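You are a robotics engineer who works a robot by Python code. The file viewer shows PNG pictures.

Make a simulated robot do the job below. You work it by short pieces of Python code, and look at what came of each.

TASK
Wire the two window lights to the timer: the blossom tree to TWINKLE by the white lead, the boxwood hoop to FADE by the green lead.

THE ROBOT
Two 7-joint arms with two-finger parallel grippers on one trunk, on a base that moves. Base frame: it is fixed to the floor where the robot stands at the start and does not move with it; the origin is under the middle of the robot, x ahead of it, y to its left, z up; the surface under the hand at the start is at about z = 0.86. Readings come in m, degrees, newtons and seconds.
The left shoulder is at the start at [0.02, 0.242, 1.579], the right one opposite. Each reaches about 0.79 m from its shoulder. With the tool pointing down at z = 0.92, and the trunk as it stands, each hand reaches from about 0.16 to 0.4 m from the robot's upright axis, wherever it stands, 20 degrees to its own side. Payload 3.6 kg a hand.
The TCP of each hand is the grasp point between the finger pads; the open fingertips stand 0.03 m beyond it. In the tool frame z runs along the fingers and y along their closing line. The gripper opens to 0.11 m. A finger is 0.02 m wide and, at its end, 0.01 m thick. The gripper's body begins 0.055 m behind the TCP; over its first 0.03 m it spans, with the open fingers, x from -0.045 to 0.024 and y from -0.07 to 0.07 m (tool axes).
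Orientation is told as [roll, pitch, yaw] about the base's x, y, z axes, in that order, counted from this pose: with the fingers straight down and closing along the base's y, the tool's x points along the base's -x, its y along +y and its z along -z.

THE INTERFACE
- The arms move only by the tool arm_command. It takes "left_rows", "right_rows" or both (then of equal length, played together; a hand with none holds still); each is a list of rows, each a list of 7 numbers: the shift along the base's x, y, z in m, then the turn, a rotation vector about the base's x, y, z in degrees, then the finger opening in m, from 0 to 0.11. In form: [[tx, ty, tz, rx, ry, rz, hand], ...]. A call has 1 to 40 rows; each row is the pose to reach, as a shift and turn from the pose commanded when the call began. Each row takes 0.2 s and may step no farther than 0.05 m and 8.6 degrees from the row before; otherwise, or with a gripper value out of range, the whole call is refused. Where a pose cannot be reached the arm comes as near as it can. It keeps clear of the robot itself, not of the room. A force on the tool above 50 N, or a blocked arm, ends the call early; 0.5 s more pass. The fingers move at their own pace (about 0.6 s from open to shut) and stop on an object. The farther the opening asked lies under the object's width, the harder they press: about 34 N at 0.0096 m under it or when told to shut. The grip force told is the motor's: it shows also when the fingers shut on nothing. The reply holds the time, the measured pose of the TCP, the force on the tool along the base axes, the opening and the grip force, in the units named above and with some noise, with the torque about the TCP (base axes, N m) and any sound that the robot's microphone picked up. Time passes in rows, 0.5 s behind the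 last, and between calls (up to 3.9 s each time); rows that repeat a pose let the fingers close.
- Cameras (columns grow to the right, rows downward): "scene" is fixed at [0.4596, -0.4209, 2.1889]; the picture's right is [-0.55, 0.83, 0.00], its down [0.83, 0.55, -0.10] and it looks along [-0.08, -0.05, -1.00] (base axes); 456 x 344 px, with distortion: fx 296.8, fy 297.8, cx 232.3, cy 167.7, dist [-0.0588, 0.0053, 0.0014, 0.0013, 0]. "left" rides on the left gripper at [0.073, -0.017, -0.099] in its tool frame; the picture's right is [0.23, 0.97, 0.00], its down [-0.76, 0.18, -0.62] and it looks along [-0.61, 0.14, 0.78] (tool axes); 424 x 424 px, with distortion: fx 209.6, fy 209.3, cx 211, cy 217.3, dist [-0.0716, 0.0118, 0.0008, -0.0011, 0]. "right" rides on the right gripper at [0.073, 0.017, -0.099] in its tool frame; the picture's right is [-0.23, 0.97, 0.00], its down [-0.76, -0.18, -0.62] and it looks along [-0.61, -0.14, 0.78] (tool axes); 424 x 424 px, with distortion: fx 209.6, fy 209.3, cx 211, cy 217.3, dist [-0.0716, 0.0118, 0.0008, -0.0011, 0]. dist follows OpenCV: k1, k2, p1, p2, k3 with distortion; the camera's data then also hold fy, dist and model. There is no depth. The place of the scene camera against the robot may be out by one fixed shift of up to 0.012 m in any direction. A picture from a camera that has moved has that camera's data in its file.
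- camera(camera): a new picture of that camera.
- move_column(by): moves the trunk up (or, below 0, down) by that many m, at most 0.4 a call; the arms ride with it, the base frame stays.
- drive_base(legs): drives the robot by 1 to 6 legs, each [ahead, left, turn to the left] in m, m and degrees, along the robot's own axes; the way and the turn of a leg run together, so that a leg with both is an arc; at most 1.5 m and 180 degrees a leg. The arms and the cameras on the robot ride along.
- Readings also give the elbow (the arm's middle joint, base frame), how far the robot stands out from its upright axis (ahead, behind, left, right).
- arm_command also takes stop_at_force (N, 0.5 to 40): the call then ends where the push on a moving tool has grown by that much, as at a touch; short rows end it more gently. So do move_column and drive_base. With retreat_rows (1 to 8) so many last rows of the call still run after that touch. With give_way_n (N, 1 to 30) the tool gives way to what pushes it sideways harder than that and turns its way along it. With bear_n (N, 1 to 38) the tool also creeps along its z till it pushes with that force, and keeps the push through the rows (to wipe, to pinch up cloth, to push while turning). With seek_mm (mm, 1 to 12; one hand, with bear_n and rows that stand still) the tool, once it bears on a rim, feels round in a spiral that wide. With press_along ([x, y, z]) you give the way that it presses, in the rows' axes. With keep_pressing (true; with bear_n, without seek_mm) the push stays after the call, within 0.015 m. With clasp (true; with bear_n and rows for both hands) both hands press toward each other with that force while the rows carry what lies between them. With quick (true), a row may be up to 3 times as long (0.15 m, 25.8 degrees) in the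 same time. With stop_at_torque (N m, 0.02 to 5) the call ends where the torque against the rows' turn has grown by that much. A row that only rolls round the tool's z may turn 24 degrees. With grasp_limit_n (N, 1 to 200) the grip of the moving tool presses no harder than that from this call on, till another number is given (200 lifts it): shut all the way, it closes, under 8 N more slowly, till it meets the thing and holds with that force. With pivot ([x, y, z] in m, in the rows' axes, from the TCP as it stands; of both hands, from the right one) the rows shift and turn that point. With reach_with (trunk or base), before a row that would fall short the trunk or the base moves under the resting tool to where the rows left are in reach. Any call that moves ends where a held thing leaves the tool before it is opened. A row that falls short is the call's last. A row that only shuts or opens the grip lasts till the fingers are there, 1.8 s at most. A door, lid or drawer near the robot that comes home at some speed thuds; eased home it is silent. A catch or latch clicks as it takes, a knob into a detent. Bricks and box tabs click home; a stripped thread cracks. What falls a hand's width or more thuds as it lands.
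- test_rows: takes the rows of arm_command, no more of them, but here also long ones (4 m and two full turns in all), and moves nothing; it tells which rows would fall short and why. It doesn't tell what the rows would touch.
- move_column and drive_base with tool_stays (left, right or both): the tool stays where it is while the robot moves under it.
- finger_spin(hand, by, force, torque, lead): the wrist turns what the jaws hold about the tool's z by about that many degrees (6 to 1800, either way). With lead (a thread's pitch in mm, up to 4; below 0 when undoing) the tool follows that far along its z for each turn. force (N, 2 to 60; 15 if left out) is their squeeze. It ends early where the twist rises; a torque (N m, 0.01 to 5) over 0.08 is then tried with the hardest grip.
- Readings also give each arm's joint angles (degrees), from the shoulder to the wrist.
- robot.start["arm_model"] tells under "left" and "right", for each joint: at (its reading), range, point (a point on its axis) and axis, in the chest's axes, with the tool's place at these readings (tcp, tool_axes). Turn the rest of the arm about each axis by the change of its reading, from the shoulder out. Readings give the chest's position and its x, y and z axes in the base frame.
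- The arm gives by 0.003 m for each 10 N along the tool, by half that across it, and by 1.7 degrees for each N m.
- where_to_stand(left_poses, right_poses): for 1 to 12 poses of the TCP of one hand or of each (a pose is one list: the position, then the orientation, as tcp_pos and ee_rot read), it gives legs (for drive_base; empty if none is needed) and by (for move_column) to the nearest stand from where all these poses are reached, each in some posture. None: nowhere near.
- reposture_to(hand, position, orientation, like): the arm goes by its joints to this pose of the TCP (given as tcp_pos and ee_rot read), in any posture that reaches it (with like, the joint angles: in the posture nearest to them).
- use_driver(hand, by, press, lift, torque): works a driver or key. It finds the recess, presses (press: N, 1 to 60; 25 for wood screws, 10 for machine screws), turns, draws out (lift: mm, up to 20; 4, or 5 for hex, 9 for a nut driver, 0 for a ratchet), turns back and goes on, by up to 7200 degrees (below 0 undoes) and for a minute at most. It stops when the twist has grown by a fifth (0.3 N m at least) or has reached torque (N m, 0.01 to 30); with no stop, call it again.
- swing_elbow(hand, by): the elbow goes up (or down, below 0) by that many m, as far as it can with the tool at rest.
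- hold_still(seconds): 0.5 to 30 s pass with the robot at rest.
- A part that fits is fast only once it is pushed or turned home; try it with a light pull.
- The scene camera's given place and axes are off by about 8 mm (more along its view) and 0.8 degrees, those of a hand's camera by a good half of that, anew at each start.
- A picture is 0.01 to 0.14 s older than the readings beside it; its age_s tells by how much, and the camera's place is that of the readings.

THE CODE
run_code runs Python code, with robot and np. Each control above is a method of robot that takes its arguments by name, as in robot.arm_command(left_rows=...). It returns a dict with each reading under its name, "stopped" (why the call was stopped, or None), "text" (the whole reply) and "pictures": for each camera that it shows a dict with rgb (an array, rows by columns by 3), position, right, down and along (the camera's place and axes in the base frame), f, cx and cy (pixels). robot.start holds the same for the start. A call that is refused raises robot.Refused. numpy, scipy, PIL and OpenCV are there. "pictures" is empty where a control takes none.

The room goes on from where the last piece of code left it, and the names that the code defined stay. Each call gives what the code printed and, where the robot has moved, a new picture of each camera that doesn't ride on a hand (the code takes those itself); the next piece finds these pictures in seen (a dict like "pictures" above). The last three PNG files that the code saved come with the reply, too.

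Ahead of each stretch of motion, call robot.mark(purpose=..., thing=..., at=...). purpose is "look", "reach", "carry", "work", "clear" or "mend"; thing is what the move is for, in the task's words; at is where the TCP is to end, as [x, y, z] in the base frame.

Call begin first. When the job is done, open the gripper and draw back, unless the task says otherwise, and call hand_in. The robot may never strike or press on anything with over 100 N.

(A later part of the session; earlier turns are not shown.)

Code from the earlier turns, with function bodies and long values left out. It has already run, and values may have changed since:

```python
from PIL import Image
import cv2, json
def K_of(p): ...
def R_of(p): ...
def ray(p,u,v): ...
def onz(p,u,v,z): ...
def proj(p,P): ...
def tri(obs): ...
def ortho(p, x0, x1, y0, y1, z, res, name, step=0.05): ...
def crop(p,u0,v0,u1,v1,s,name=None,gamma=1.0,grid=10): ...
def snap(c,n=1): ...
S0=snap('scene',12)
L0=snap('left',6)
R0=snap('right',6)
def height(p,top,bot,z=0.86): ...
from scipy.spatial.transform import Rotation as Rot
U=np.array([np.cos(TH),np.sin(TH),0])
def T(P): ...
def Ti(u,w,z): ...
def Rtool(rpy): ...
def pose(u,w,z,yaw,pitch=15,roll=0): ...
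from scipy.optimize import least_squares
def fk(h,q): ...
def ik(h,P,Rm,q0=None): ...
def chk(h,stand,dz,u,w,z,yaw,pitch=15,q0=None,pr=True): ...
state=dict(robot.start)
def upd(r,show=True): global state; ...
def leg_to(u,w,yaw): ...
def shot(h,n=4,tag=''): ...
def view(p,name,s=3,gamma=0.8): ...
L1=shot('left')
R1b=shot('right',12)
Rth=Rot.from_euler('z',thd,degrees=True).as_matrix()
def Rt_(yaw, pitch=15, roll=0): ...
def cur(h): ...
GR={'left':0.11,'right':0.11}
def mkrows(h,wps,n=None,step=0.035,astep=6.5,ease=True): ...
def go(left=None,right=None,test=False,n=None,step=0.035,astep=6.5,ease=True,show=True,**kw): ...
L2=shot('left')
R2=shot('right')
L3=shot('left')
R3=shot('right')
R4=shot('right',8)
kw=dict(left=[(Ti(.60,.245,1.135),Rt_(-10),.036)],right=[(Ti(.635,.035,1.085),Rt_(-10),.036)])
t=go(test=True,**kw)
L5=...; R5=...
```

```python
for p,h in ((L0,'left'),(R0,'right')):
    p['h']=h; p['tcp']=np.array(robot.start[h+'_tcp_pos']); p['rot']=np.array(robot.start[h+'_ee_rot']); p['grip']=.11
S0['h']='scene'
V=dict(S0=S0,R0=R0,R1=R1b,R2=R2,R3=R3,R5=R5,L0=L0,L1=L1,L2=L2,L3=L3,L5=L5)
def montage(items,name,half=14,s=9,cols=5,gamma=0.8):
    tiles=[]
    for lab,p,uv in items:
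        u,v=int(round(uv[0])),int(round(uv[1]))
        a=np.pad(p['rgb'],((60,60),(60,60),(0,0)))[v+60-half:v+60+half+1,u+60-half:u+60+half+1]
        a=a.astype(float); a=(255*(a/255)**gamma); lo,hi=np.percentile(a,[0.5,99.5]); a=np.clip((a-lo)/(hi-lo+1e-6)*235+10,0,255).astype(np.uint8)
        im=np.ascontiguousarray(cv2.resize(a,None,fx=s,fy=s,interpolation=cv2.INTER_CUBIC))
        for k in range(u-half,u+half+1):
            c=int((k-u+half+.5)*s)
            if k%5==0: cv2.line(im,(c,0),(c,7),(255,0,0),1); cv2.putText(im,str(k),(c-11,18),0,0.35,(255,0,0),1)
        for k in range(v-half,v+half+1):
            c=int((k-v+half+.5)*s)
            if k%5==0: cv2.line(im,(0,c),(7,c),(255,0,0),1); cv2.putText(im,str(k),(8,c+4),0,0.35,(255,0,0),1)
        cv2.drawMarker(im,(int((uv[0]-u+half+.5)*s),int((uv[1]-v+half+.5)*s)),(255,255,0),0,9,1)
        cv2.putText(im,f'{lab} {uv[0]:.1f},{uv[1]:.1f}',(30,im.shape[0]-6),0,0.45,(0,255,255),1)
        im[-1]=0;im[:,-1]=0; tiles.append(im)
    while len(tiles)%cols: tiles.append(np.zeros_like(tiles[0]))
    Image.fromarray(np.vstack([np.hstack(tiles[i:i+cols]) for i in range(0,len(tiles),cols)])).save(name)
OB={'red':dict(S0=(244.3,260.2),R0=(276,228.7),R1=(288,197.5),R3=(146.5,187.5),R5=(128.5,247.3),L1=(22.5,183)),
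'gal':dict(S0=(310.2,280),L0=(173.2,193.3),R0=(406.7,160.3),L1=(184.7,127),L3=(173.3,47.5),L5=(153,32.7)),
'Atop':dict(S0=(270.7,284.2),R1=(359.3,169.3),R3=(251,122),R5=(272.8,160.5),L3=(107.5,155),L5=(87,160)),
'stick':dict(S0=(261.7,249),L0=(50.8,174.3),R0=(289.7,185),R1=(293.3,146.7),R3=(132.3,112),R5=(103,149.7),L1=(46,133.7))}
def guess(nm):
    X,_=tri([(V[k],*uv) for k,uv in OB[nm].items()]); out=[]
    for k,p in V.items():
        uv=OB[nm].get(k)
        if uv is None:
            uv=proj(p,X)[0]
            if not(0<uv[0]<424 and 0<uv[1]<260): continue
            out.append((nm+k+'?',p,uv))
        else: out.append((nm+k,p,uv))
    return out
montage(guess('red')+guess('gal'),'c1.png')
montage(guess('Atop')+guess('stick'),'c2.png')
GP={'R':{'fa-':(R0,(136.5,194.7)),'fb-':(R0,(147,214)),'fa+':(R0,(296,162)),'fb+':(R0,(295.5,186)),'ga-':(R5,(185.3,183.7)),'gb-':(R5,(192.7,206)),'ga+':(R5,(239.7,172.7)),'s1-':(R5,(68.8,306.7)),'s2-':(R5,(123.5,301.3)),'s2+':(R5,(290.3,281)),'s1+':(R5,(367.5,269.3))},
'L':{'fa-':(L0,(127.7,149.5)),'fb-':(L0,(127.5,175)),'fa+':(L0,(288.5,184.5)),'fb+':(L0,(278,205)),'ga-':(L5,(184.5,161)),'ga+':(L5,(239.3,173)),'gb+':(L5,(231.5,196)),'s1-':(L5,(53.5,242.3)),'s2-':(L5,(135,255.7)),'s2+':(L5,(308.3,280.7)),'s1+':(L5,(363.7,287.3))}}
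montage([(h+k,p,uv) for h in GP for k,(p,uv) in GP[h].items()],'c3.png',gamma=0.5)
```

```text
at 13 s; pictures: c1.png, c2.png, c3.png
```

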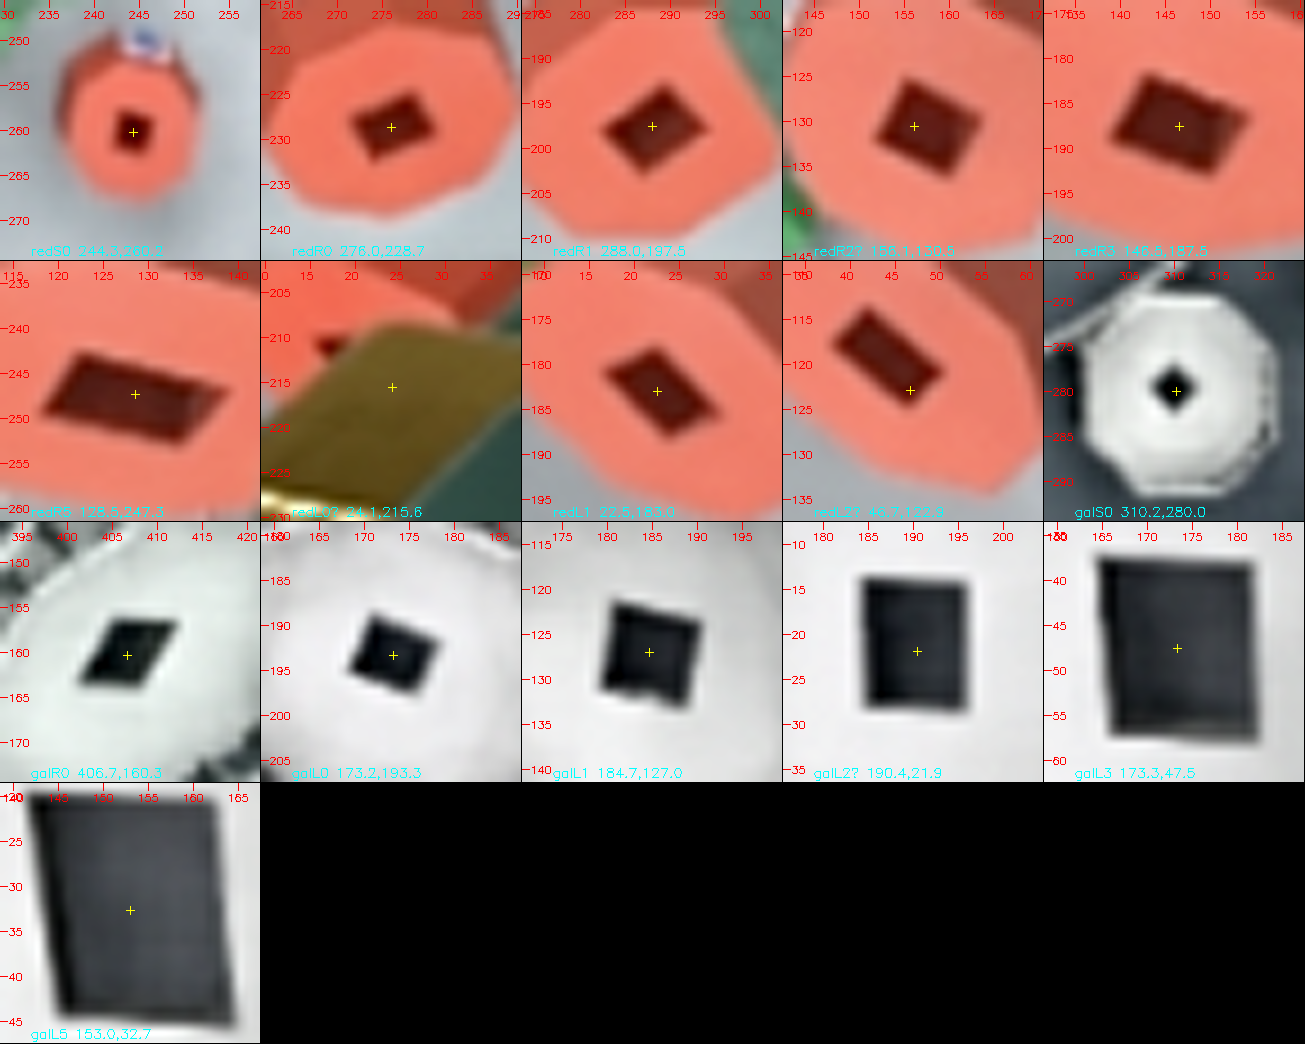

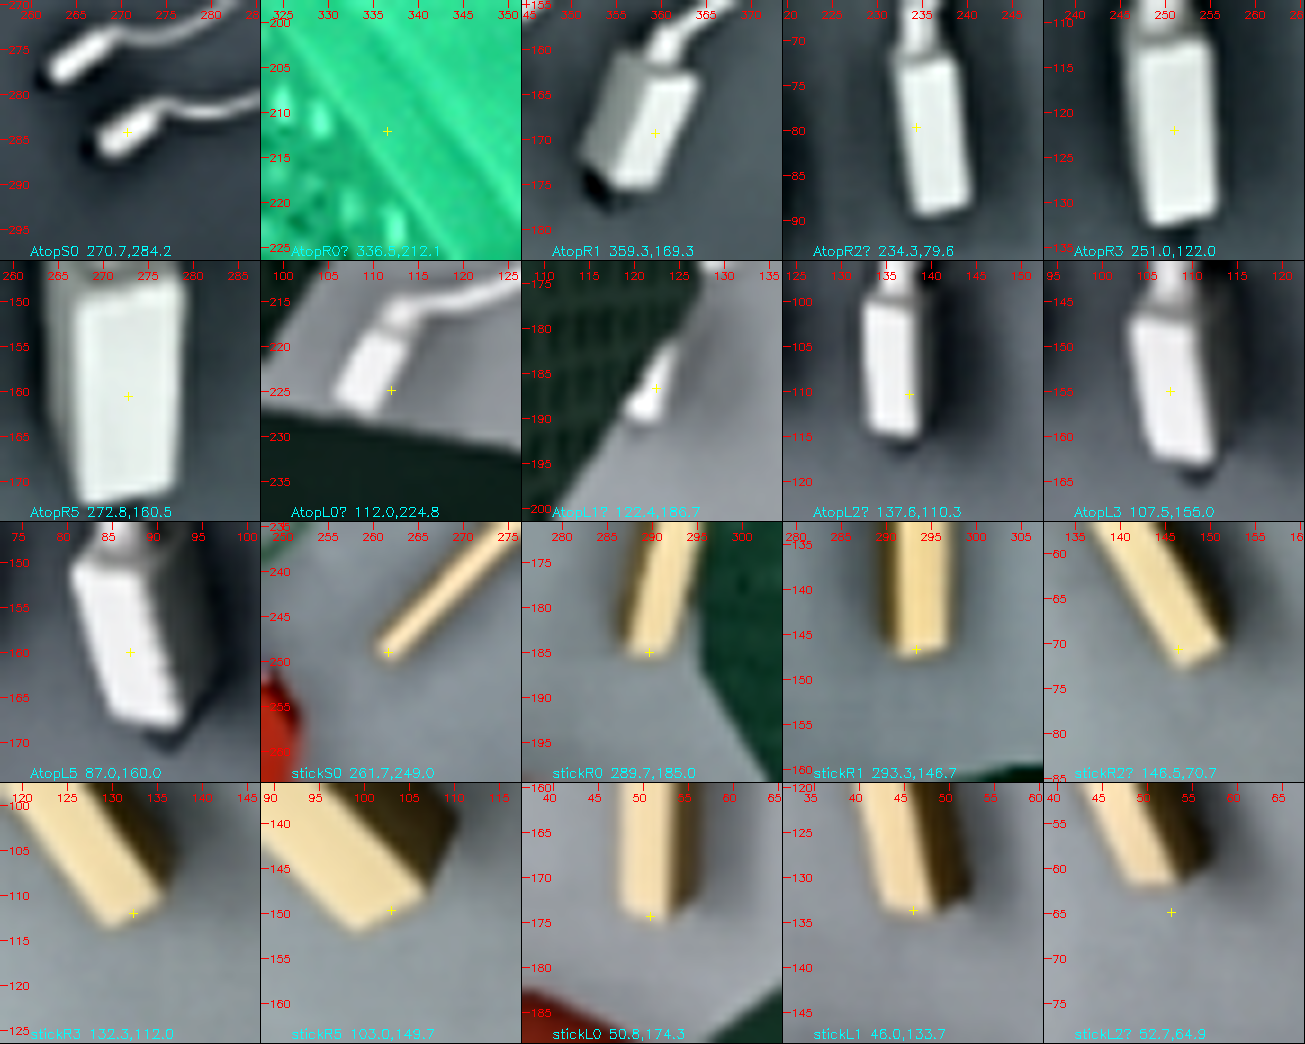

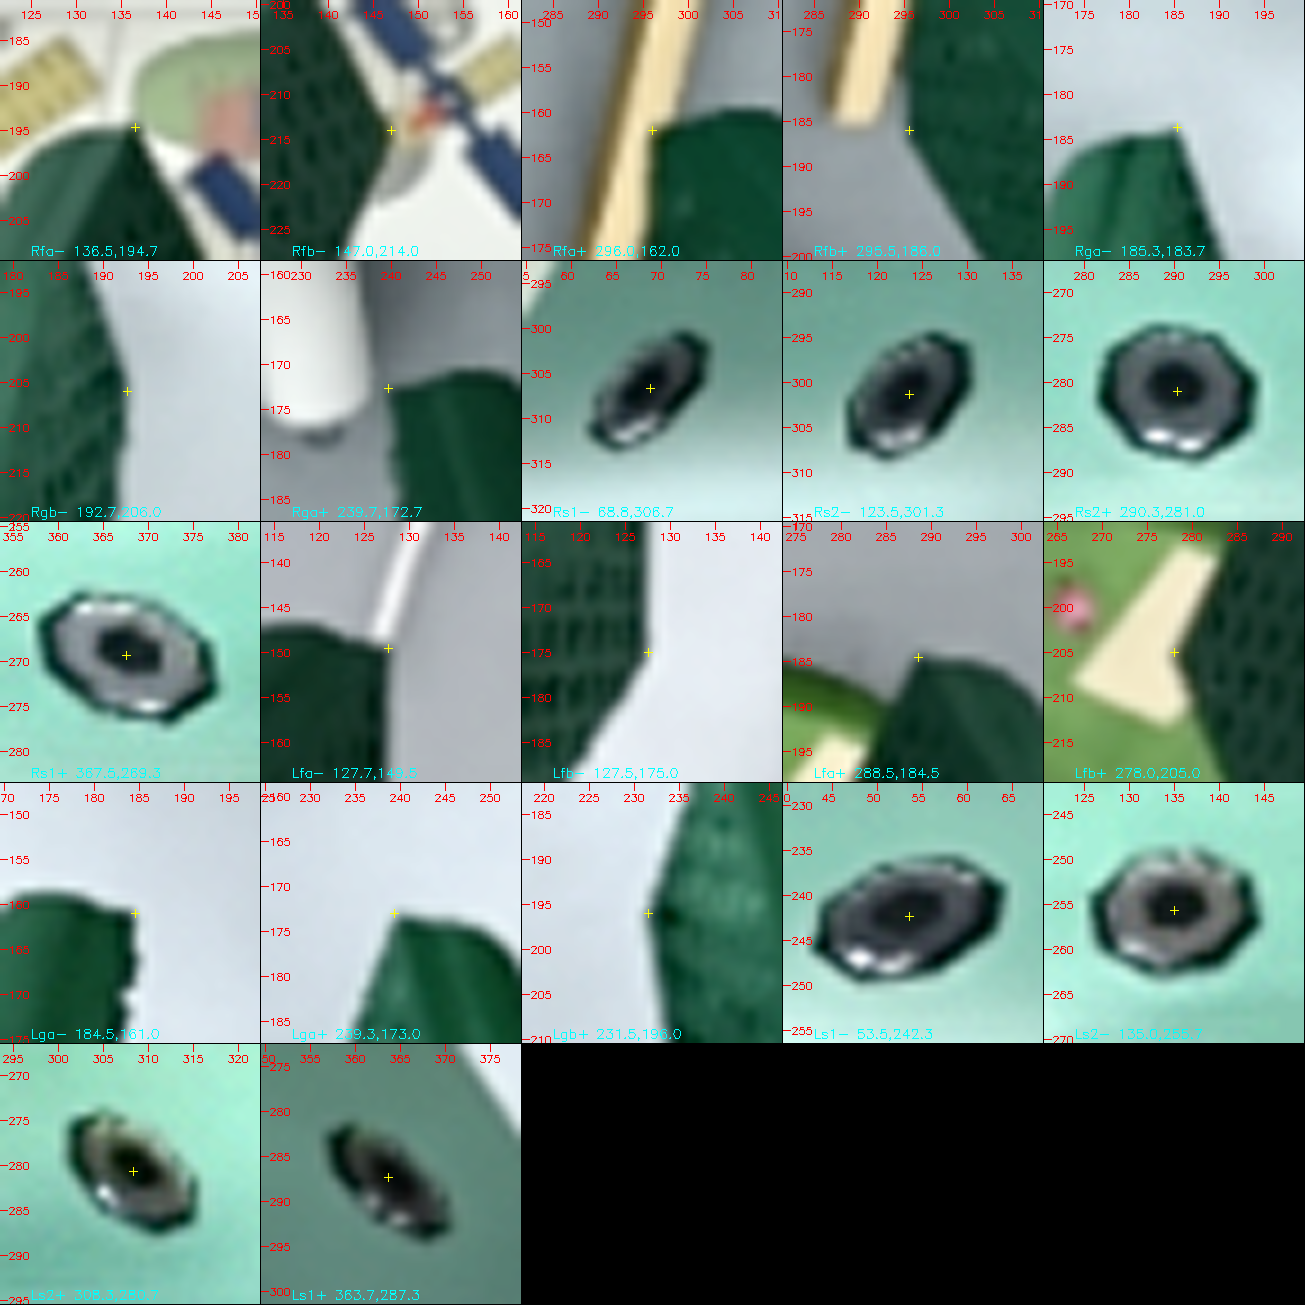

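```python
OB['red'].update(R0=(276.2,228.6),R1=(288.3,197.9),R2=(157.7,130.8),R3=(146.6,187.5),R5=(128.3,247.7),L1=(22.9,183.1),L2=(44.1,119.3))
OB['gal'].update(S0=(310,279.7),R0=(406.8,160.1),L0=(173.3,193.2),L1=(184.9,127.2),L2=(190.1,21.3),L3=(173.5,47.9),L5=(153.2,32.9))
OB['Atop'].update(R2=(236.2,80.5),R3=(251.3,121.8),L2=(135.4,107.9),L3=(107.7,155),L5=(86.9,159.2),R5=(272.6,160.5))
OB['stick'].update(R1=(294,146.9),R2=(149,71.7),R3=(132.7,112),L0=(50.2,174.5),L1=(45.8,133.9),L2=(50.7,61.8),S0=(261.2,249.6),R0=(289.8,185.3))
OB['beige']=dict(S0=(338.4,268.3),L0=(204.6,167.4),L1=(212,49.7))
OB['blue']=dict(R0=(134.3,102.6),R1=(110.7,94.5))
OB['yel']=dict(R0=(109.3,162),R1=(104.2,162.2),S0=(209.7,179))
OB['card']=dict(R0=(214.7,178.9),R1=(210,158),R3=(43,150),S0=(236.7,220.3))
ps=[robot.camera(camera='right')['pictures']['right'] for i in range(4)]
print([p['position'] for p in ps],[p['along'] for p in ps])
# nominal mounts in tool frame
def mount(p):
    Rt=Rtool(p['rot']); return Rt.T@(p['position']-p['tcp']),Rt.T@R_of(p)
MN={}
for h,ks in (('right',['R0','R1','R2','R3','R5']),('left',['L0','L1','L2','L3','L5'])):
    ms=[mount(V[k]) for k in ks]; MN[h]=(np.mean([m[0] for m in ms],0),Rot.from_matrix([m[1] for m in ms]).mean().as_matrix()); print(h,[m[0].round(4) for m in ms])
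CAL={h:np.zeros(6) for h in ('left','right','scene')}
def corr(p,c=None):
    c=CAL[p['h']] if c is None else c
    R=R_of(p); q=dict(p); q['position']=np.array(p['position'])+R@c[:3]; R2=R@Rot.from_rotvec(c[3:]).as_matrix()
    q['right'],q['down'],q['along']=R2.T; return q
def toolcam(h,c=None):
    p=dict(L0 if h=='left' else R0); p['position']=MN[h][0]; p['right'],p['down'],p['along']=MN[h][1].T; return corr(p,c)
def BA(OB,pr=True):
    names=list(OB); X0=[tri([(V[k],*uv) for k,uv in OB[n].items()])[0] for n in names]
    x0=np.r_[np.zeros(18),[.008,.03,0,.024,-.058,.049,.027],np.ravel(X0)]
    def f(x,det=False):
        c=dict(left=x[:6],right=x[6:12],scene=x[12:18]); hw,zt,ins,xs,zs,y1,y2=x[18:25]; X=x[25:].reshape(-1,3); res=[];lab=[]
        VC={k:corr(p,c[p['h']]) for k,p in V.items()}
        for n,P in zip(names,X):
            for k,uv in OB[n].items(): res+=list((proj(VC[k],P)[0]-uv)/.4); lab+=[n+k]
        for H,h in (('L','left'),('R','right')):
            tc=toolcam(h,c[h])
            for k,(p,uv) in GP[H].items():
                sg=1 if k[-1]=='+' else -1
                P=[xs,sg*(y1 if k[1]=='1' else y2),zs] if k[0]=='s' else [hw if k[1]=='a' else -hw,sg*(p['grip']/2+ins),zt]
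                res+=list((proj(tc,P)[0]-uv)/(.4 if k[0]=='s' or k[1]=='a' else .9)); lab+=[H+k]
        if det: return [(l,np.round(np.array(res[2*i:2*i+2])*.4,1).tolist()) for i,l in enumerate(lab)]
        for h in c:
            s=2 if h=='scene' else 1
            res+=list(c[h][:3]/(.003*s))+list(c[h][3:]/np.radians(.3*s))
        res+=[(zt-.03)/.0007,ins/.0005]
        return np.array(res)
    s=least_squares(f,x0,x_scale=.001,loss='soft_l1'); x=s.x
    sd=np.sqrt(np.diag(np.linalg.inv(s.jac.T@s.jac)))
    CAL.update(left=x[:6],right=x[6:12],scene=x[12:18])
    if pr:
        for i,h in enumerate(('left','right','scene')): print(h,(CAL[h][:3]*1000).round(1),np.degrees(CAL[h][3:]).round(2),'sd',(sd[6*i:6*i+3]*1000).round(1),np.degrees(sd[6*i+3:6*i+6]).round(2))
        print('grip',x[18:25].round(4)); print(f(x,True))
        for n,P in zip(names,x[25:].reshape(-1,3)): print(n,T(P))
    return x
x=BA(OB)
```

```text
[array([ 0.5462, -0.0508,  1.0339]), array([ 0.5462, -0.0508,  1.0339]), array([ 0.5462, -0.0508,  1.0339]), array([ 0.5462, -0.0508,  1.0339])] [array([ 0.6733, -0.433 , -0.5993]), array([ 0.6733, -0.433 , -0.5993]), array([ 0.6733, -0.433 , -0.5993]), array([ 0.6733, -0.433 , -0.5993])]
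right [array([ 0.0731,  0.0171, -0.0992]), array([ 0.0748,  0.0186, -0.0997]), array([ 0.0741,  0.0162, -0.1007]), array([ 0.0729,  0.0178, -0.0997]), array([ 0.0731,  0.0181, -0.0985])]
left [array([ 0.0715, -0.0188, -0.0977]), array([ 0.072 , -0.0165, -0.0989]), array([ 0.0719, -0.0174, -0.098 ]), array([ 0.0719, -0.0164, -0.0969]), array([ 0.0715, -0.0166, -0.0997])]
left [0.6 4.1 0.9] [-0.13  0.42 -0.05] sd [0.2 0.5 0.8] [0.09 0.08 0.07]
right [-2.9 -2.5  0.7] [-0.17 -0.14 -0.14] sd [0.2 0.6 0.8] [0.09 0.08 0.07]
scene [ 3.2  2.9 10. ] [-0.28  0.16  0.21] sd [6.3 6.2 5.9] [0.28 0.28 0.2 ]
grip [ 0.0094  0.0297  0.0008  0.0233 -0.0642  0.0457  0.0251]
[('redS0', [0.2, 0.1]), ('redR0', [-0.0, -0.2]), ('redR1', [-0.3, -0.0]), ('redR3', [0.3, -0.1]), ('redR5', [-0.5, 0.1]), ('redL1', [-0.3, 0.4]), ('redR2', [0.8, -0.1]), ('redL2', [0.3, -0.0]), ('galS0', [-0.3, -0.0]), ('galL0', [0.6, 0.2]), ('galR0', [-0.1, -0.3]), ('galL1', [-0.6, 0.7]), ('galL3', [0.0, -0.1]), ('galL5', [-0.2, -0.1]), ('galL2', [1.2, 0.2]), ('AtopS0', [0.1, 0.2]), ('AtopR1', [-0.1, -0.2]), ('AtopR3', [0.8, 0.6]), ('AtopR5', [-0.5, -0.4]), ('AtopL3', [-0.2, -0.0]), ('AtopL5', [-0.3, 0.1]), ('AtopR2', [1.2, 0.1]), ('AtopL2', [1.0, -0.1]), ('stickS0', [0.1, -0.2]), ('stickL0', [0.2, -0.7]), ('stickR0', [-0.2, -0.2]), ('stickR1', [0.0, 0.1]), ('stickR3', [0.5, -0.1]), ('stickR5', [-0.4, 0.5]), ('stickL1', [-0.7, 0.3]), ('stickR2', [0.8, -0.3]), ('stickL2', [0.4, -0.1]), ('beigeS0', [-0.3, -0.1]), ('beigeL0', [1.2, 0.1]), ('beigeL1', [-0.3, -0.0]), ('blueR0', [-0.1, 0.1]), ('blueR1', [0.1, -0.1]), ('yelR0', [-0.1, -0.1]), ('yelR1', [0.2, 0.1]), ('yelS0', [0.2, -0.2]), ('cardR0', [-0.8, 0.2]), ('cardR1', [0.3, -0.0]), ('cardR3', [-0.1, -0.2]), ('cardS0', [0.1, 0.4]), ('Lfa-', [-0.3, -0.4]), ('Lfb-', [-0.0,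 -0.1]), ('Lfa+', [0.0, -0.4]), ('Lfb+', [-0.1, -0.0]), ('Lga-', [-0.1, -0.0]), ('Lga+', [0.3, 0.0]), ('Lgb+', [0.1, -0.2]), ('Ls1-', [-0.0, 0.2]), ('Ls2-', [0.2, 0.0]), ('Ls2+', [-0.0, -0.2]), ('Ls1+', [-0.2, 0.1]), ('Rfa-', [0.3, -0.1]), ('Rfb-', [0.1, 0.2]), ('Rfa+', [-0.3, 0.0]), ('Rfb+', [-0.0, 0.2]), ('Rga-', [0.2, 0.5]), ('Rgb-', [0.2, -0.1]), ('Rga+', [0.0, 0.4]), ('Rs1-', [-0.2, 0.3]), ('Rs2-', [-0.1, 0.2]), ('Rs2+', [0.1, -0.3]), ('Rs1+', [-0.0, -0.4])]
red [ 0.6861 -0.0796  0.9239]
gal [0.549  0.1878 0.8674]
Atop [0.6821 0.0808 0.8758]
stick [ 0.6081 -0.0525  0.8729]
beige [0.4326 0.2081 0.9464]
blue [ 0.446  -0.3475  0.8723]
yel [ 0.5563 -0.428   0.8616]
card [ 0.5984 -0.2138  0.8635]
at 13 s; pictures: none, as the robot has not moved
```

```python
def from_tool(p):
    q=dict(p)
    if p['h']!='scene':
        Rt=Rtool(p['rot']); q['position']=p['tcp']+Rt@MN[p['h']][0]; q['right'],q['down'],q['along']=(Rt@MN[p['h']][1]).T
    return q
Vrep=dict(V); CALrep=dict(CAL)
for k,p in V.items():
    if k!='S0': print(k,np.degrees(Rot.from_matrix(MN[p['h']][1].T@mount(p)[1]).as_rotvec()).round(2))
V={k:from_tool(p) for k,p in Vrep.items()}
x=BA(OB)
```

```text
R0 [-0.07  0.02  0.11]
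R1 [-0.01  0.04  0.02]
R2 [ 0.06  0.01 -0.03]
R3 [ 0.09 -0.04 -0.12]
R5 [-0.07 -0.03  0.02]
L0 [ 0.18  0.12 -0.08]
L1 [-0.04 -0.    0.1 ]
L2 [-0.06 -0.1   0.02]
L3 [-0.02 -0.   -0.08]
L5 [-0.06 -0.01  0.05]
left [0.7 4.3 1. ] [-0.    0.38 -0.05] sd [0.2 0.5 0.8] [0.09 0.07 0.06]
right [-2.8 -2.3  0.8] [-0.08 -0.19 -0.18] sd [0.2 0.5 0.8] [0.09 0.09 0.07]
scene [2.6 2.9 6.6] [-0.2   0.15  0.19] sd [6.1 6.1 5.3] [0.27 0.26 0.2 ]
grip [ 0.0094  0.0299  0.0008  0.0232 -0.0641  0.0456  0.0251]
[('redS0', [0.3, 0.1]), ('redR0', [-0.3, 0.4]), ('redR1', [0.3, -0.4]), ('redR3', [0.2, 0.1]), ('redR5', [-0.0, -0.5]), ('redL1', [-0.1, 0.4]), ('redR2', [-0.2, -0.1]), ('redL2', [-0.1, 0.1]), ('galS0', [-0.2, -0.1]), ('galL0', [0.3, -0.5]), ('galR0', [0.0, 0.5]), ('galL1', [-0.2, 0.8]), ('galL3', [0.3, -0.3]), ('galL5', [-0.6, -0.1]), ('galL2', [0.5, 0.3]), ('AtopS0', [0.0, 0.1]), ('AtopR1', [0.3, -0.5]), ('AtopR3', [0.1, 0.8]), ('AtopR5', [-1.3, -0.4]), ('AtopL3', [0.3, -0.3]), ('AtopL5', [-0.5, 0.7]), ('AtopR2', [0.1, 0.0]), ('AtopL2', [0.5, 0.1]), ('stickS0', [0.1, -0.2]), ('stickL0', [0.1, -1.4]), ('stickR0', [-0.6, 0.3]), ('stickR1', [0.5, -0.5]), ('stickR3', [0.1, 0.1]), ('stickR5', [0.3, 0.1]), ('stickL1', [-0.4, 0.2]), ('stickR2', [-0.4, -0.5]), ('stickL2', [0.1, -0.0]), ('beigeS0', [-0.2, -0.0]), ('beigeL0', [0.1, 0.1]), ('beigeL1', [-0.0, -0.0]), ('blueR0', [-0.5, 0.4]), ('blueR1', [0.3, -0.6]), ('yelR0', [-0.3, 0.3]), ('yelR1', [0.3, -0.3]), ('yelS0', [0.1, -0.1]), ('cardR0', [-1.4, 0.5]), ('cardR1', [0.3, -0.6]), ('cardR3', [-0.0, -0.0]), ('cardS0', [0.0, 0.3]), ('Lfa-', [-0.1, -0.3]), ('Lfb-', [0.0, -0.0]), ('Lfa+', [0.1, -0.3]), ('Lfb+', [-0.1, 0.0]), ('Lga-', [0.0, 0.0]), ('Lga+', [0.4, 0.1]), ('Lgb+', [0.1, -0.2]), ('Ls1-', [0.0, 0.1]), ('Ls2-', [0.1, -0.0]), ('Ls2+', [-0.1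, -0.2]), ('Ls1+', [-0.2, 0.2]), ('Rfa-', [0.4, -0.2]), ('Rfb-', [0.2, 0.2]), ('Rfa+', [-0.2, 0.0]), ('Rfb+', [0.0, 0.2]), ('Rga-', [0.3, 0.5]), ('Rgb-', [0.2, -0.1]), ('Rga+', [0.1, 0.4]), ('Rs1-', [-0.2, 0.2]), ('Rs2-', [-0.1, 0.2]), ('Rs2+', [0.0, -0.2]), ('Rs1+', [-0.0, -0.3])]
red [ 0.6859 -0.0801  0.9234]
gal [0.5482 0.1873 0.8677]
Atop [0.682  0.0799 0.8748]
stick [ 0.6076 -0.0532  0.8721]
beige [0.4323 0.2072 0.9495]
blue [ 0.446  -0.3508  0.8668]
yel [ 0.5566 -0.4301  0.8597]
card [ 0.5982 -0.2152  0.8617]
at 13 s; pictures: none, as the robot has not moved
```

```python
def avgpose(p):
    if p['h']=='scene': return p
    a=from_tool(p); q=dict(p); q['position']=(np.array(p['position'])+a['position'])/2
    q['right'],q['down'],q['along']=Rot.from_matrix([R_of(p),R_of(a)]).mean().as_matrix().T; return q
V={k:avgpose(p) for k,p in Vrep.items()}
x=BA(OB,False); print({h:np.r_[CAL[h][:3]*1000,np.degrees(CAL[h][3:])].round(2) for h in CAL}); print([T(P) for P in x[25:].reshape(-1,3)])
def C(p): return corr(avgpose(p))
r5=C(R5)
print('A top',[T(onz(r5,*uv,.8755)) for uv in [(266.8,149.8),(279,147.3),(277.8,170.5),(267.3,172.7)]],'bot',T(onz(r5,263.5,140,.8595)))
print('B',[T(onz(r5,*uv,.8655)) for uv in [(221,151.8),(234.8,149.3),(225.5,174),(237.7,172)]])
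def frame(u,w,z,yaw,pitch=0,roll=0):
    return Ti(u,w,z),Rth@Rot.from_euler('xyz',[roll,-pitch,yaw],degrees=True).as_matrix()
def box_l(x0,x1,hy,hz):
    L=[]
    for x in (x0,x1): L.append([[x,-hy,-hz],[x,hy,-hz],[x,hy,hz],[x,-hy,hz],[x,-hy,-hz]])
    for a in (-1,1):
        for b in (-1,1): L.append([[x0,a*hy,b*hz],[x1,a*hy,b*hz]])
    return L
def cyl_l(x0,x1,r):
    t=np.linspace(0,2*np.pi,25); L=[[[x,r*np.cos(a),r*np.sin(a)] for a in t] for x in (x0,x1)]
    return L+[[[x0,s*r,0],[x1,s*r,0]] for s in (-1,1)]
def overlay(p,models,box,s,name=None,gamma=0.8):
    u0,v0,u1,v1=box; im=crop(p,u0,v0,u1,v1,s,None,gamma)
    for (o,R),lines,col in models:
        for l in lines:
            uv=proj(p,np.array(l)@R.T+o); cv2.polylines(im,[(((uv-[u0,v0]+.5)*s)*16).astype(np.int32)],False,col,1,cv2.LINE_AA,4)
    if name: Image.fromarray(im).save(name)
    return im
```

```text
{'left': array([ 0.63,  4.17,  1.  , -0.07,  0.4 , -0.05]), 'right': array([-2.85, -2.42,  0.82, -0.12, -0.15, -0.14]), 'scene': array([ 2.93,  2.94,  8.43, -0.24,  0.15,  0.2 ])}
[array([ 0.686 , -0.0798,  0.9237]), array([0.5486, 0.1876, 0.8676]), array([0.6821, 0.0803, 0.8752]), array([ 0.6079, -0.0528,  0.8724]), array([0.4325, 0.2076, 0.9479]), array([ 0.446 , -0.3491,  0.8692]), array([ 0.5565, -0.4291,  0.8603]), array([ 0.5984, -0.2144,  0.8625])]
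A top [array([0.6683, 0.0783, 0.8755]), array([0.6702, 0.0891, 0.8755]), array([0.6974, 0.0838, 0.8755]), array([0.6957, 0.0735, 0.8755])] bot [0.6688 0.0788 0.8595]
B [array([0.66  , 0.0383, 0.8655]), array([0.6629, 0.0511, 0.8655]), array([0.688 , 0.0328, 0.8655]), array([0.691 , 0.0453, 0.8655])]
at 13 s; pictures: none, as the robot has not moved
```

```python
ZT=0.859
def grasp_pose(u,w,yaw,pitch=15,back=0.004,zax=0.006,clear=0.0,roll=0):
    Rm=Rt_(yaw,pitch,roll); a=Rth@np.array([np.cos(np.radians(yaw)),np.sin(np.radians(yaw)),0])
    G=Ti(u,w,ZT+zax)-back*a; zt=Rm[:,2]
    tipz=ZT+clear+0.0094*abs(np.sin(np.radians(pitch)))
    d=(tipz-G[2])/zt[2]
    return G+(d-0.03)*zt,Rm
P,Rm=grasp_pose(.6755,.0419,-11.3); print(T(P))
kw=dict(right=[(P+[0,0,.04]-.004*U,Rm,.031),(P+[0,0,.007],Rm,.030)])
t=go(test=True,**kw)
if 'every row' in t:
    robot.mark(purpose='reach',thing='white lead, round plug',at=list(map(float,P)))
    go(step=.02,**kw)
    R6=shot('right',6);L6=shot('left',6)
    B=(frame(.6755,.0419,ZT+.006,-11.3),cyl_l(-.014,.014,.006),(255,0,0)); A=(frame(.6829,.0812,ZT+.008,-10.5),box_l(-.014,.014,.005,.008),(255,0,0))
    overlay(C(R6),[A,B],(160,120,310,250),8,'c1.png'); overlay(C(L6),[A,B],(20,100,140,200),8,'c2.png')
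```

```text
[0.6649 0.044  0.8904]
4 rows: right hand would fall short: row 4 (row 4: the arm would meet the robot's body; short by 0.011 m and 0.0 degrees; another posture of the arm reaches the last pose; with reach_with the robot looks for a place from which the rows are in reach)
at 13 s; pictures: scene
```

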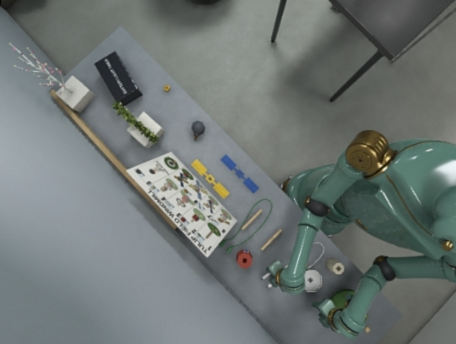

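```python
kw=dict(right=[(P+[0,0,.057],Rm,.030)])
t=go(test=True,**kw)
if 'every row' in t:
    robot.mark(purpose='reach',thing='white lead, round plug',at=list(map(float,P)))
    go(step=.02,**kw)
    upd(robot.move_column(by=-0.043))
    R6=shot('right',6);L6=shot('left',6)
    B=(frame(.6755,.0419,ZT+.006,-11.3),cyl_l(-.014,.014,.006),(255,0,0)); A=(frame(.6829,.0812,ZT+.008,-10.5),box_l(-.014,.014,.005,.008),(255,0,0))
    overlay(C(R6),[A,B],(160,120,310,250),8,'c1.png'); overlay(C(L6),[A,B],(0,100,140,240),8,'c2.png')
    go(test=True,right=[(P-[0,0,.003],Rm,.030)])
```

```text
3 rows: every row is in reach
t 14.0 stopped: None
  left T [0.5996 0.2455 1.004 ] rot [-0.4, -14.9, np.float64(-10.0)] F [ 0.3 -0.2 -0.7] M [-0.03, 0.0, -0.02] grip 0.0364 0.0 q [  29  -11  -10  101   55 -150   61] elb [0.31 0.3  1.03]
  right T [0.6661 0.044  0.9439] rot [-0.2, -14.7, np.float64(-11.1)] F [0.6 0.  0.8] M [-0.03, 0.02, -0.05] grip 0.0305 0.1 q [ 39 -14 -14  71 130 118 169] elb [ 0.35 -0.04  1.06]
  base [0.1107 0.1203] -0.1 chest [0.136  0.1235 1.2966] ax [0.0662, -0.0148, 0.9977] out [0.587, 0.309, 0.305, 0.306] travel [-0.41, 0.353]
  extra {"right joints allow a turn about the tool's z of": [0.0, -360.0]}
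t 15.2 stopped: None
  left T [0.6003 0.246  0.9614] rot [-0.4, -14.9, np.float64(-10.0)] F [-0.9  0.1 -0.3] M [0.04, 0.03, 0.02] grip 0.0364 0.2 q [  29  -12  -10  104   55 -152   62] elb [0.31 0.3  0.99]
  right T [0.6667 0.0436 0.9025] rot [-0.2, -14.8, np.float64(-11.1)] F [ 0.1 -0.5  0.1] M [-0.01, 0.0, 0.01] grip 0.0305 0.0 q [ 39 -13 -16  74 130 120 168] elb [ 0.35 -0.04  1.02]
  base [0.1107 0.1203] -0.1 chest [0.1441 0.1233 1.2539] ax [0.0916, -0.0208, 0.9956] out [0.587, 0.309, 0.305, 0.306] travel [-0.367, 0.396]
2 rows: every row is in reach
at 15 s; pictures: scene, c1.png, c2.png
```

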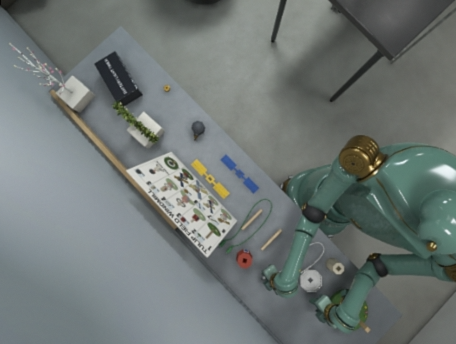

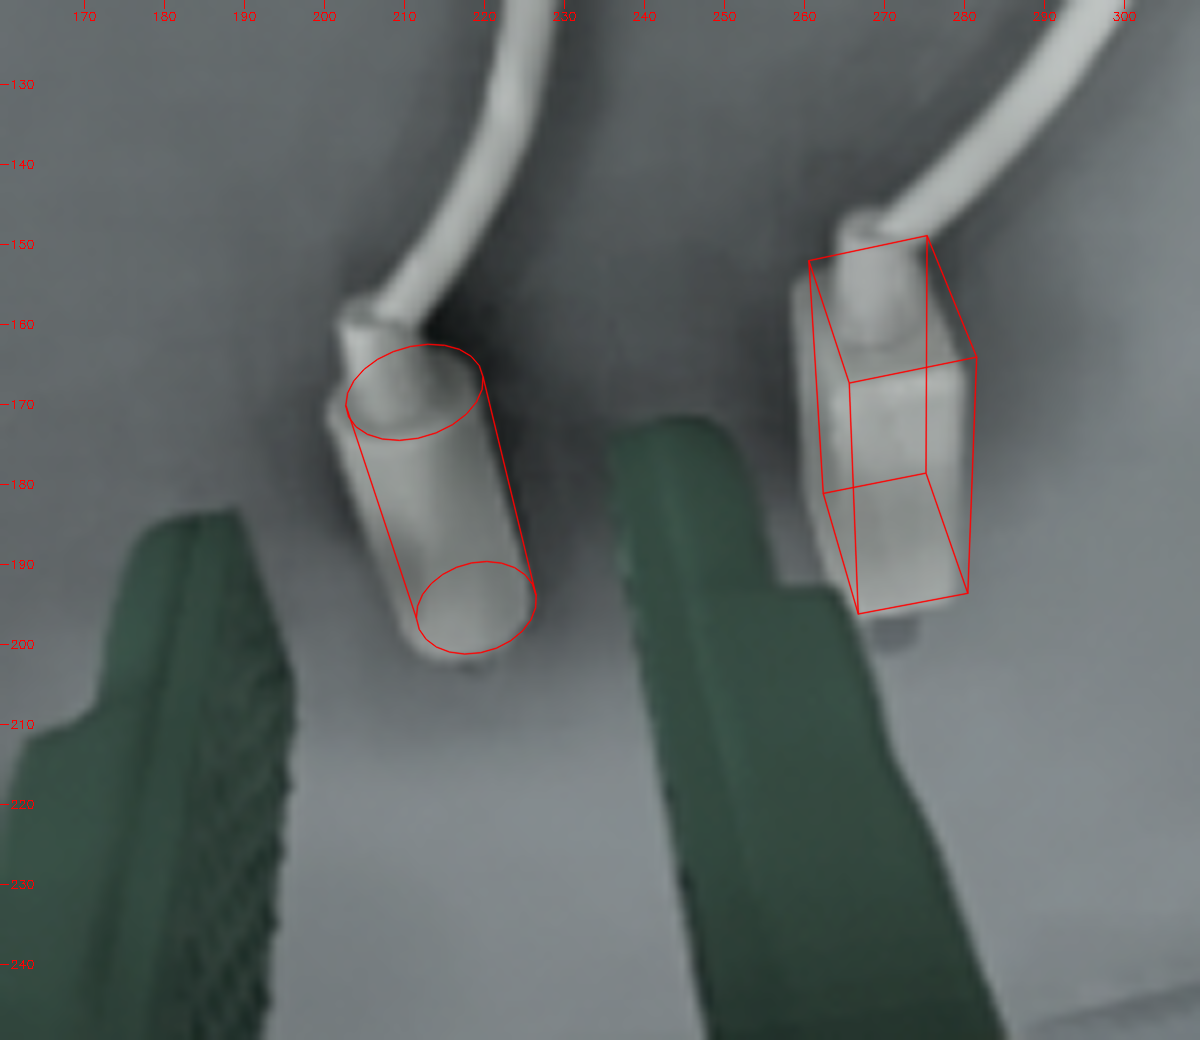

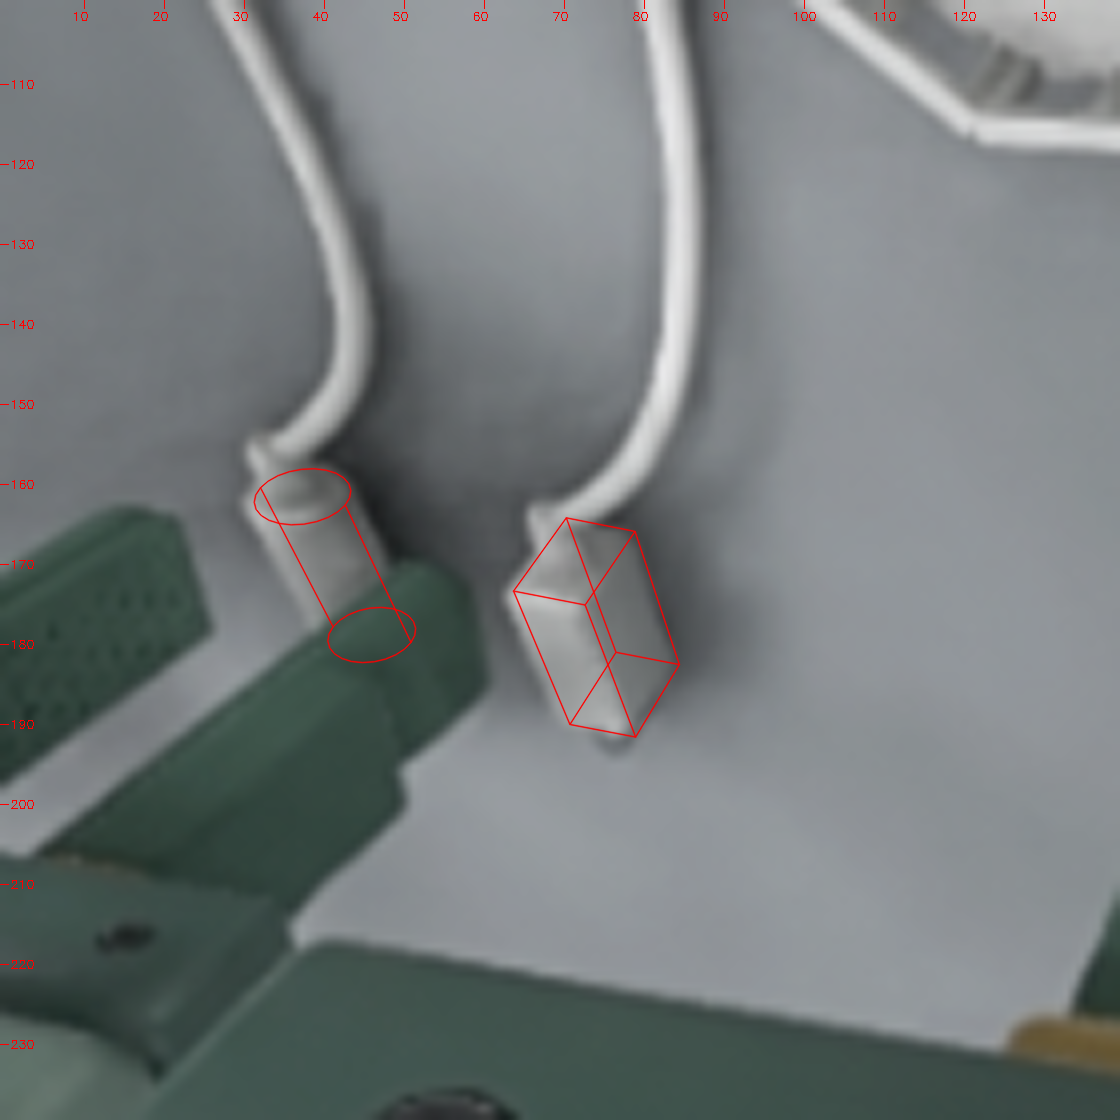

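```python
P,Rm=grasp_pose(.676,.041,-11.3)
r=go(right=[(P-[0,0,.003],Rm,.026)],step=.004,ease=False,stop_at_force=3)
print(r['text'].split('\n')[:3], 'nominal touch z',P[2])
```

```text
t 16.6 stopped: stopped in row 4 (right hand): the force on the tool changed by as much as was asked; the commanded pose now lies on the row's line, as far along as the tool got
  left T [0.6001 0.2468 0.9603] rot [-0.4, -14.8, np.float64(-10.0)] F [-0.7 -0.1 -0.6] M [-0.05, -0.03, -0.03] grip 0.0364 0.0 q [  29  -12  -10  104   55 -152   62] elb [0.31 0.3  0.99]
  right T [0.6653 0.0435 0.8915] rot [-0.1, -15.1, np.float64(-11.5)] F [ 2.1 -0.6  1.3] M [0.0, -0.17, -0.06] grip 0.0262 0.1 q [ 38 -14 -14  74 130 117 169] elb [ 0.35 -0.04  1.01]
  base [0.1107 0.1203] -0.1 chest [0.1446 0.1233 1.2538] ax [0.0921, -0.0208, 0.9955] out [0.586, 0.309, 0.305, 0.306] travel [-0.367, 0.396]
  extra {"right joints allow a turn about the tool's z of": [0.0, -360.0], 'stopped in row 4 (right hand)': "the force on the tool changed by as much as was asked; the commanded pose now lies on the row's line, as far along as the tool got"}
['time: 16.6', 'left_tcp_pos: [0.6395, 0.1101, 0.9603]', 'left_ee_rot: [-0.4, -14.8, -22.6]'] nominal touch z 0.8904106738126357
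at 17 s; pictures: scene
```

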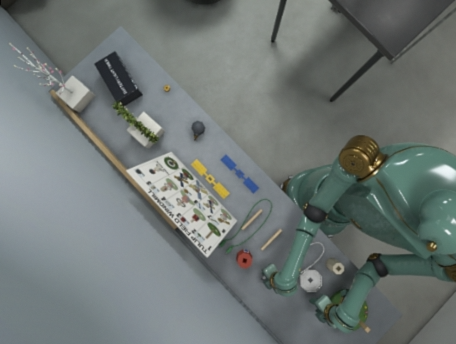

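```python
ZT=0.860
def grip(h,g,dz=0,n=1,**kw):
    GR[h]=g; return upd(robot.arm_command(**{h+'_rows':[[0,0,dz,0,0,0,g]]*n},**kw))
grip('right',0.0,0.0003,3)
R7=shot('right',6);L7=shot('left',6)
B=(frame(.676,.041,ZT+.006,-11.3),cyl_l(-.014,.014,.006),(255,0,0)); A=(frame(.6829,.0805,ZT+.008,-10.5),box_l(-.014,.014,.005,.008),(255,0,0))
overlay(C(R7),[A,B],(160,120,310,250),8,'c1.png'); overlay(C(L7),[A,B],(0,100,140,240),8,'c2.png')
```

```text
t 17.6 stopped: None
  left T [0.6002 0.2466 0.9604] rot [-0.4, -14.8, np.float64(-10.0)] F [-0.1  0.2 -0.1] M [-0.02, -0.01, -0.01] grip 0.0364 0.0 q [  29  -12  -10  104   55 -152   62] elb [0.31 0.3  0.99]
  right T [0.6656 0.0435 0.892 ] rot [-0.1, -15.1, np.float64(-11.5)] F [0.5 0.4 0.3] M [-0.03, 0.0, -0.03] grip 0.0114 33.9 q [ 38 -14 -14  73 130 117 169] elb [ 0.35 -0.04  1.01]
  base [0.1107 0.1203] -0.1 chest [0.1446 0.1233 1.2538] ax [0.0921, -0.0209, 0.9955] out [0.587, 0.309, 0.305, 0.306] travel [-0.367, 0.396]
  extra {'left_mean force': [0.08, 0.5, -0.06], 'right_mean force': [-0.15, 0.01, -0.46], "right joints allow a turn about the tool's z of": [0.0, -360.0]}
at 18 s; pictures: scene, c1.png, c2.png
```

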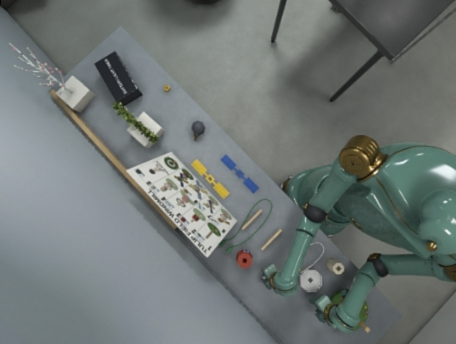

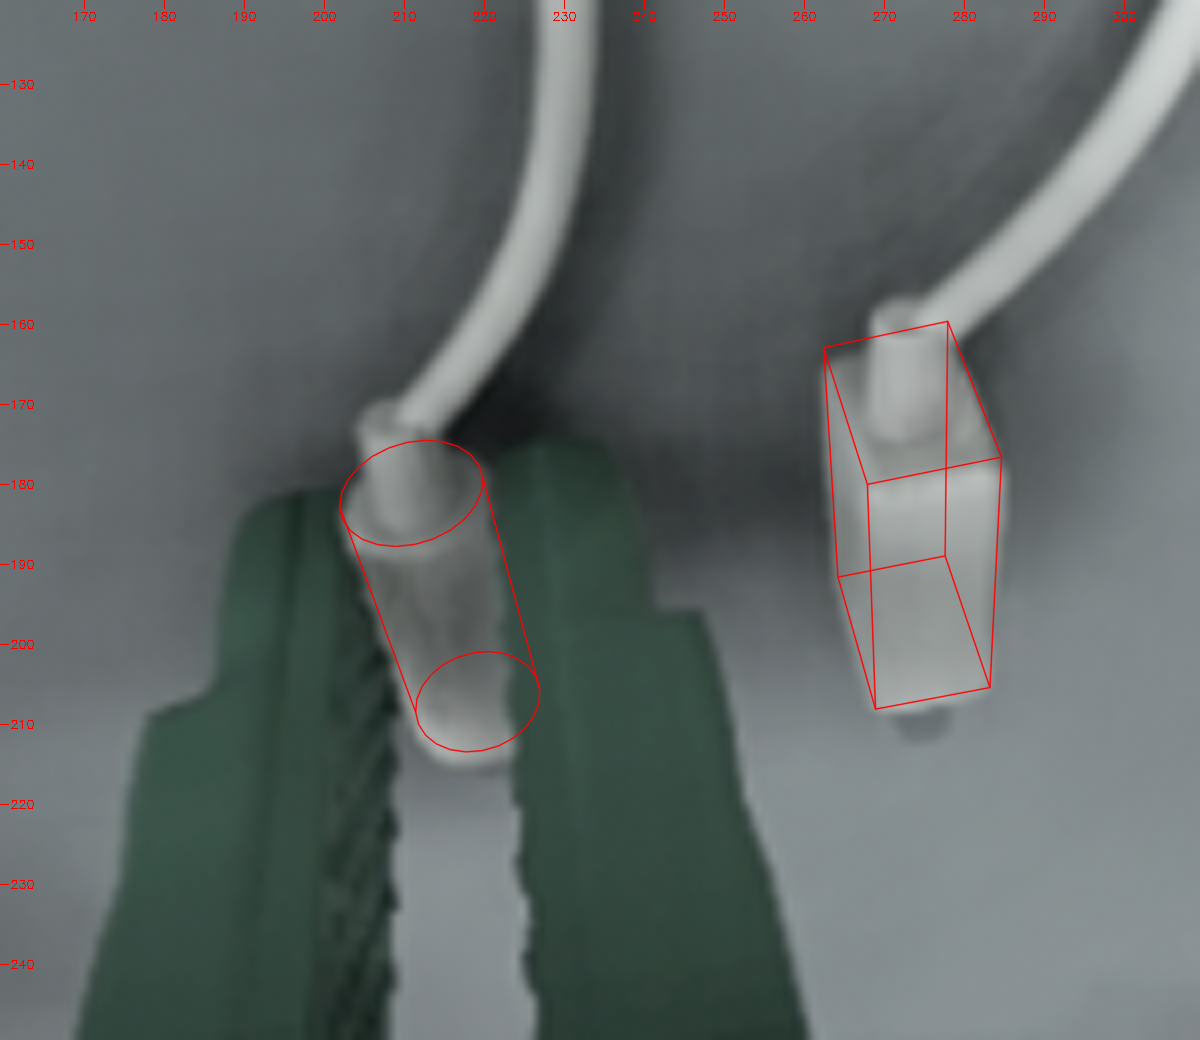

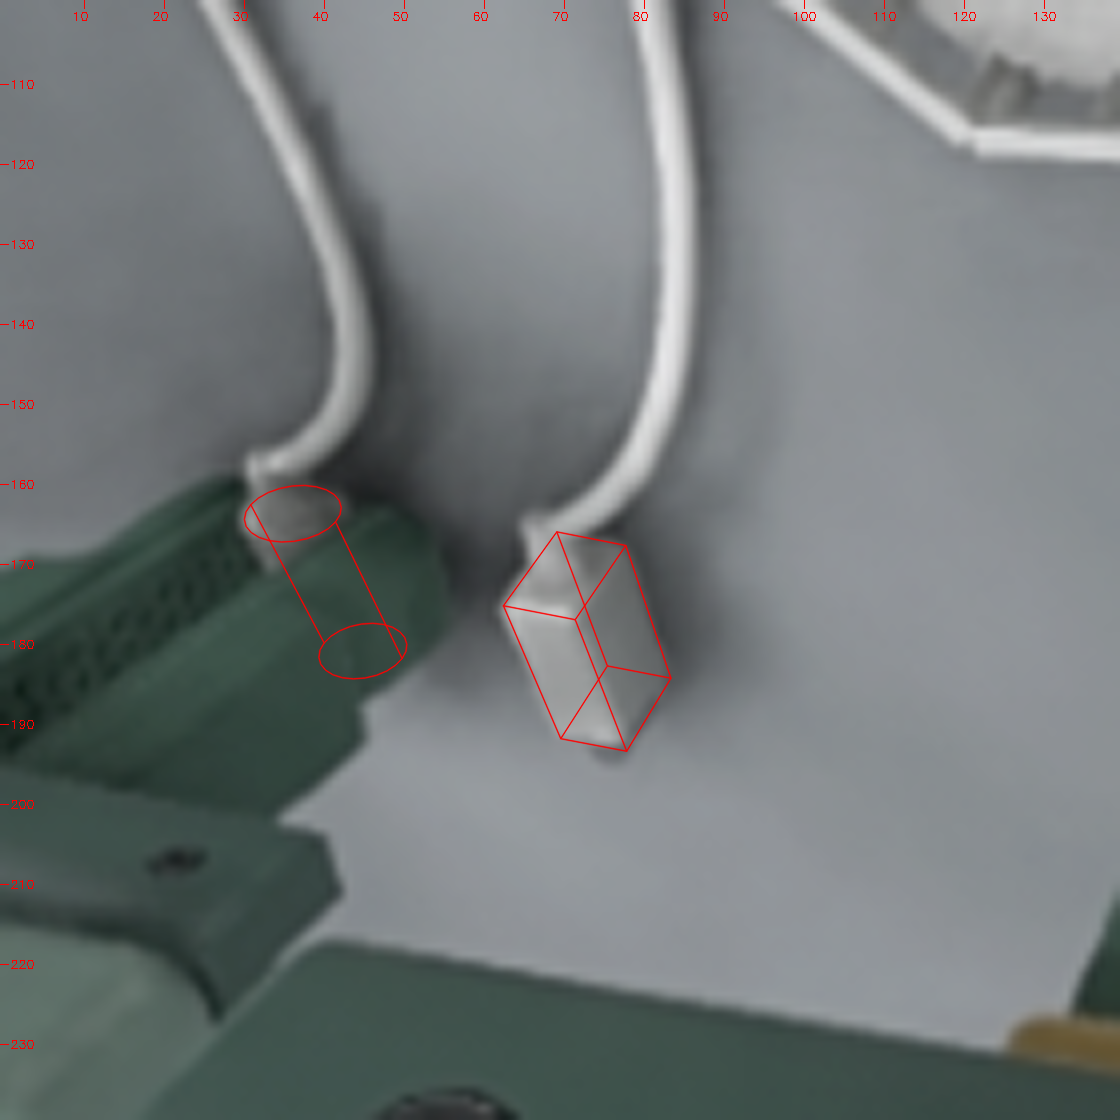

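```python
def in_tool(h,fr):
    P0,R0_=cur(h); return R0_.T@(fr[0]-P0),R0_.T@fr[1]
HOLD={'right':in_tool('right',frame(.6768,.0411,ZT+.006,-11.5))}; print(HOLD)
PL,RL=grasp_pose(.6835,.0807,-10.5,zax=.008,clear=.001); print(T(PL))
kw=dict(right=[(Ti(.65,.035,.94),Rt_(-10),0),(Ti(.61,-.04,.985),Rt_(-5),0),(Ti(.58,-.11,.99),Rt_(0),0)],
        left=[(Ti(.605,.243,.965),None,.034),(Ti(.63,.18,.965),RL,.032),(PL+[0,0,.035],RL,.03)])
go(test=True,**kw)
for st in [(.144,.123,0),(.144,.06,0),(.144,.02,0)]:
    chk('left',st,-.325,.673,.083,.893,-10.5,q0=state['left_joint angles'])
```

```text
{'right': (array([-4.27094872e-03, -8.21013007e-05,  2.80823922e-02]), array([[-9.65472610e-01,  1.99848598e-04, -2.60504509e-01],
       [ 6.61661195e-04,  9.99998361e-01, -1.68506677e-03],
       [ 2.60503745e-01, -1.79925154e-03, -9.65471160e-01]]))}
[0.6731 0.0826 0.8924]
9 rows: every row is in reach
   left (0.673, 0.083, 0.893, -10.5) err 0.0 [  44.  -18.  -30.   52.   35. -102.   56.] elbow [0.38 0.25 1.06]
   left (0.673, 0.083, 0.893, -10.5) err 0.0 [  38.  -11.  -26.   65.   39. -110.   53.] elbow [0.37 0.23 1.03]
   left (0.673, 0.083, 0.893, -10.5) err 0.0 [  36.   -8.  -23.   71.   41. -113.   51.] elbow [0.37 0.21 1.02]
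at 18 s; pictures: scene
```

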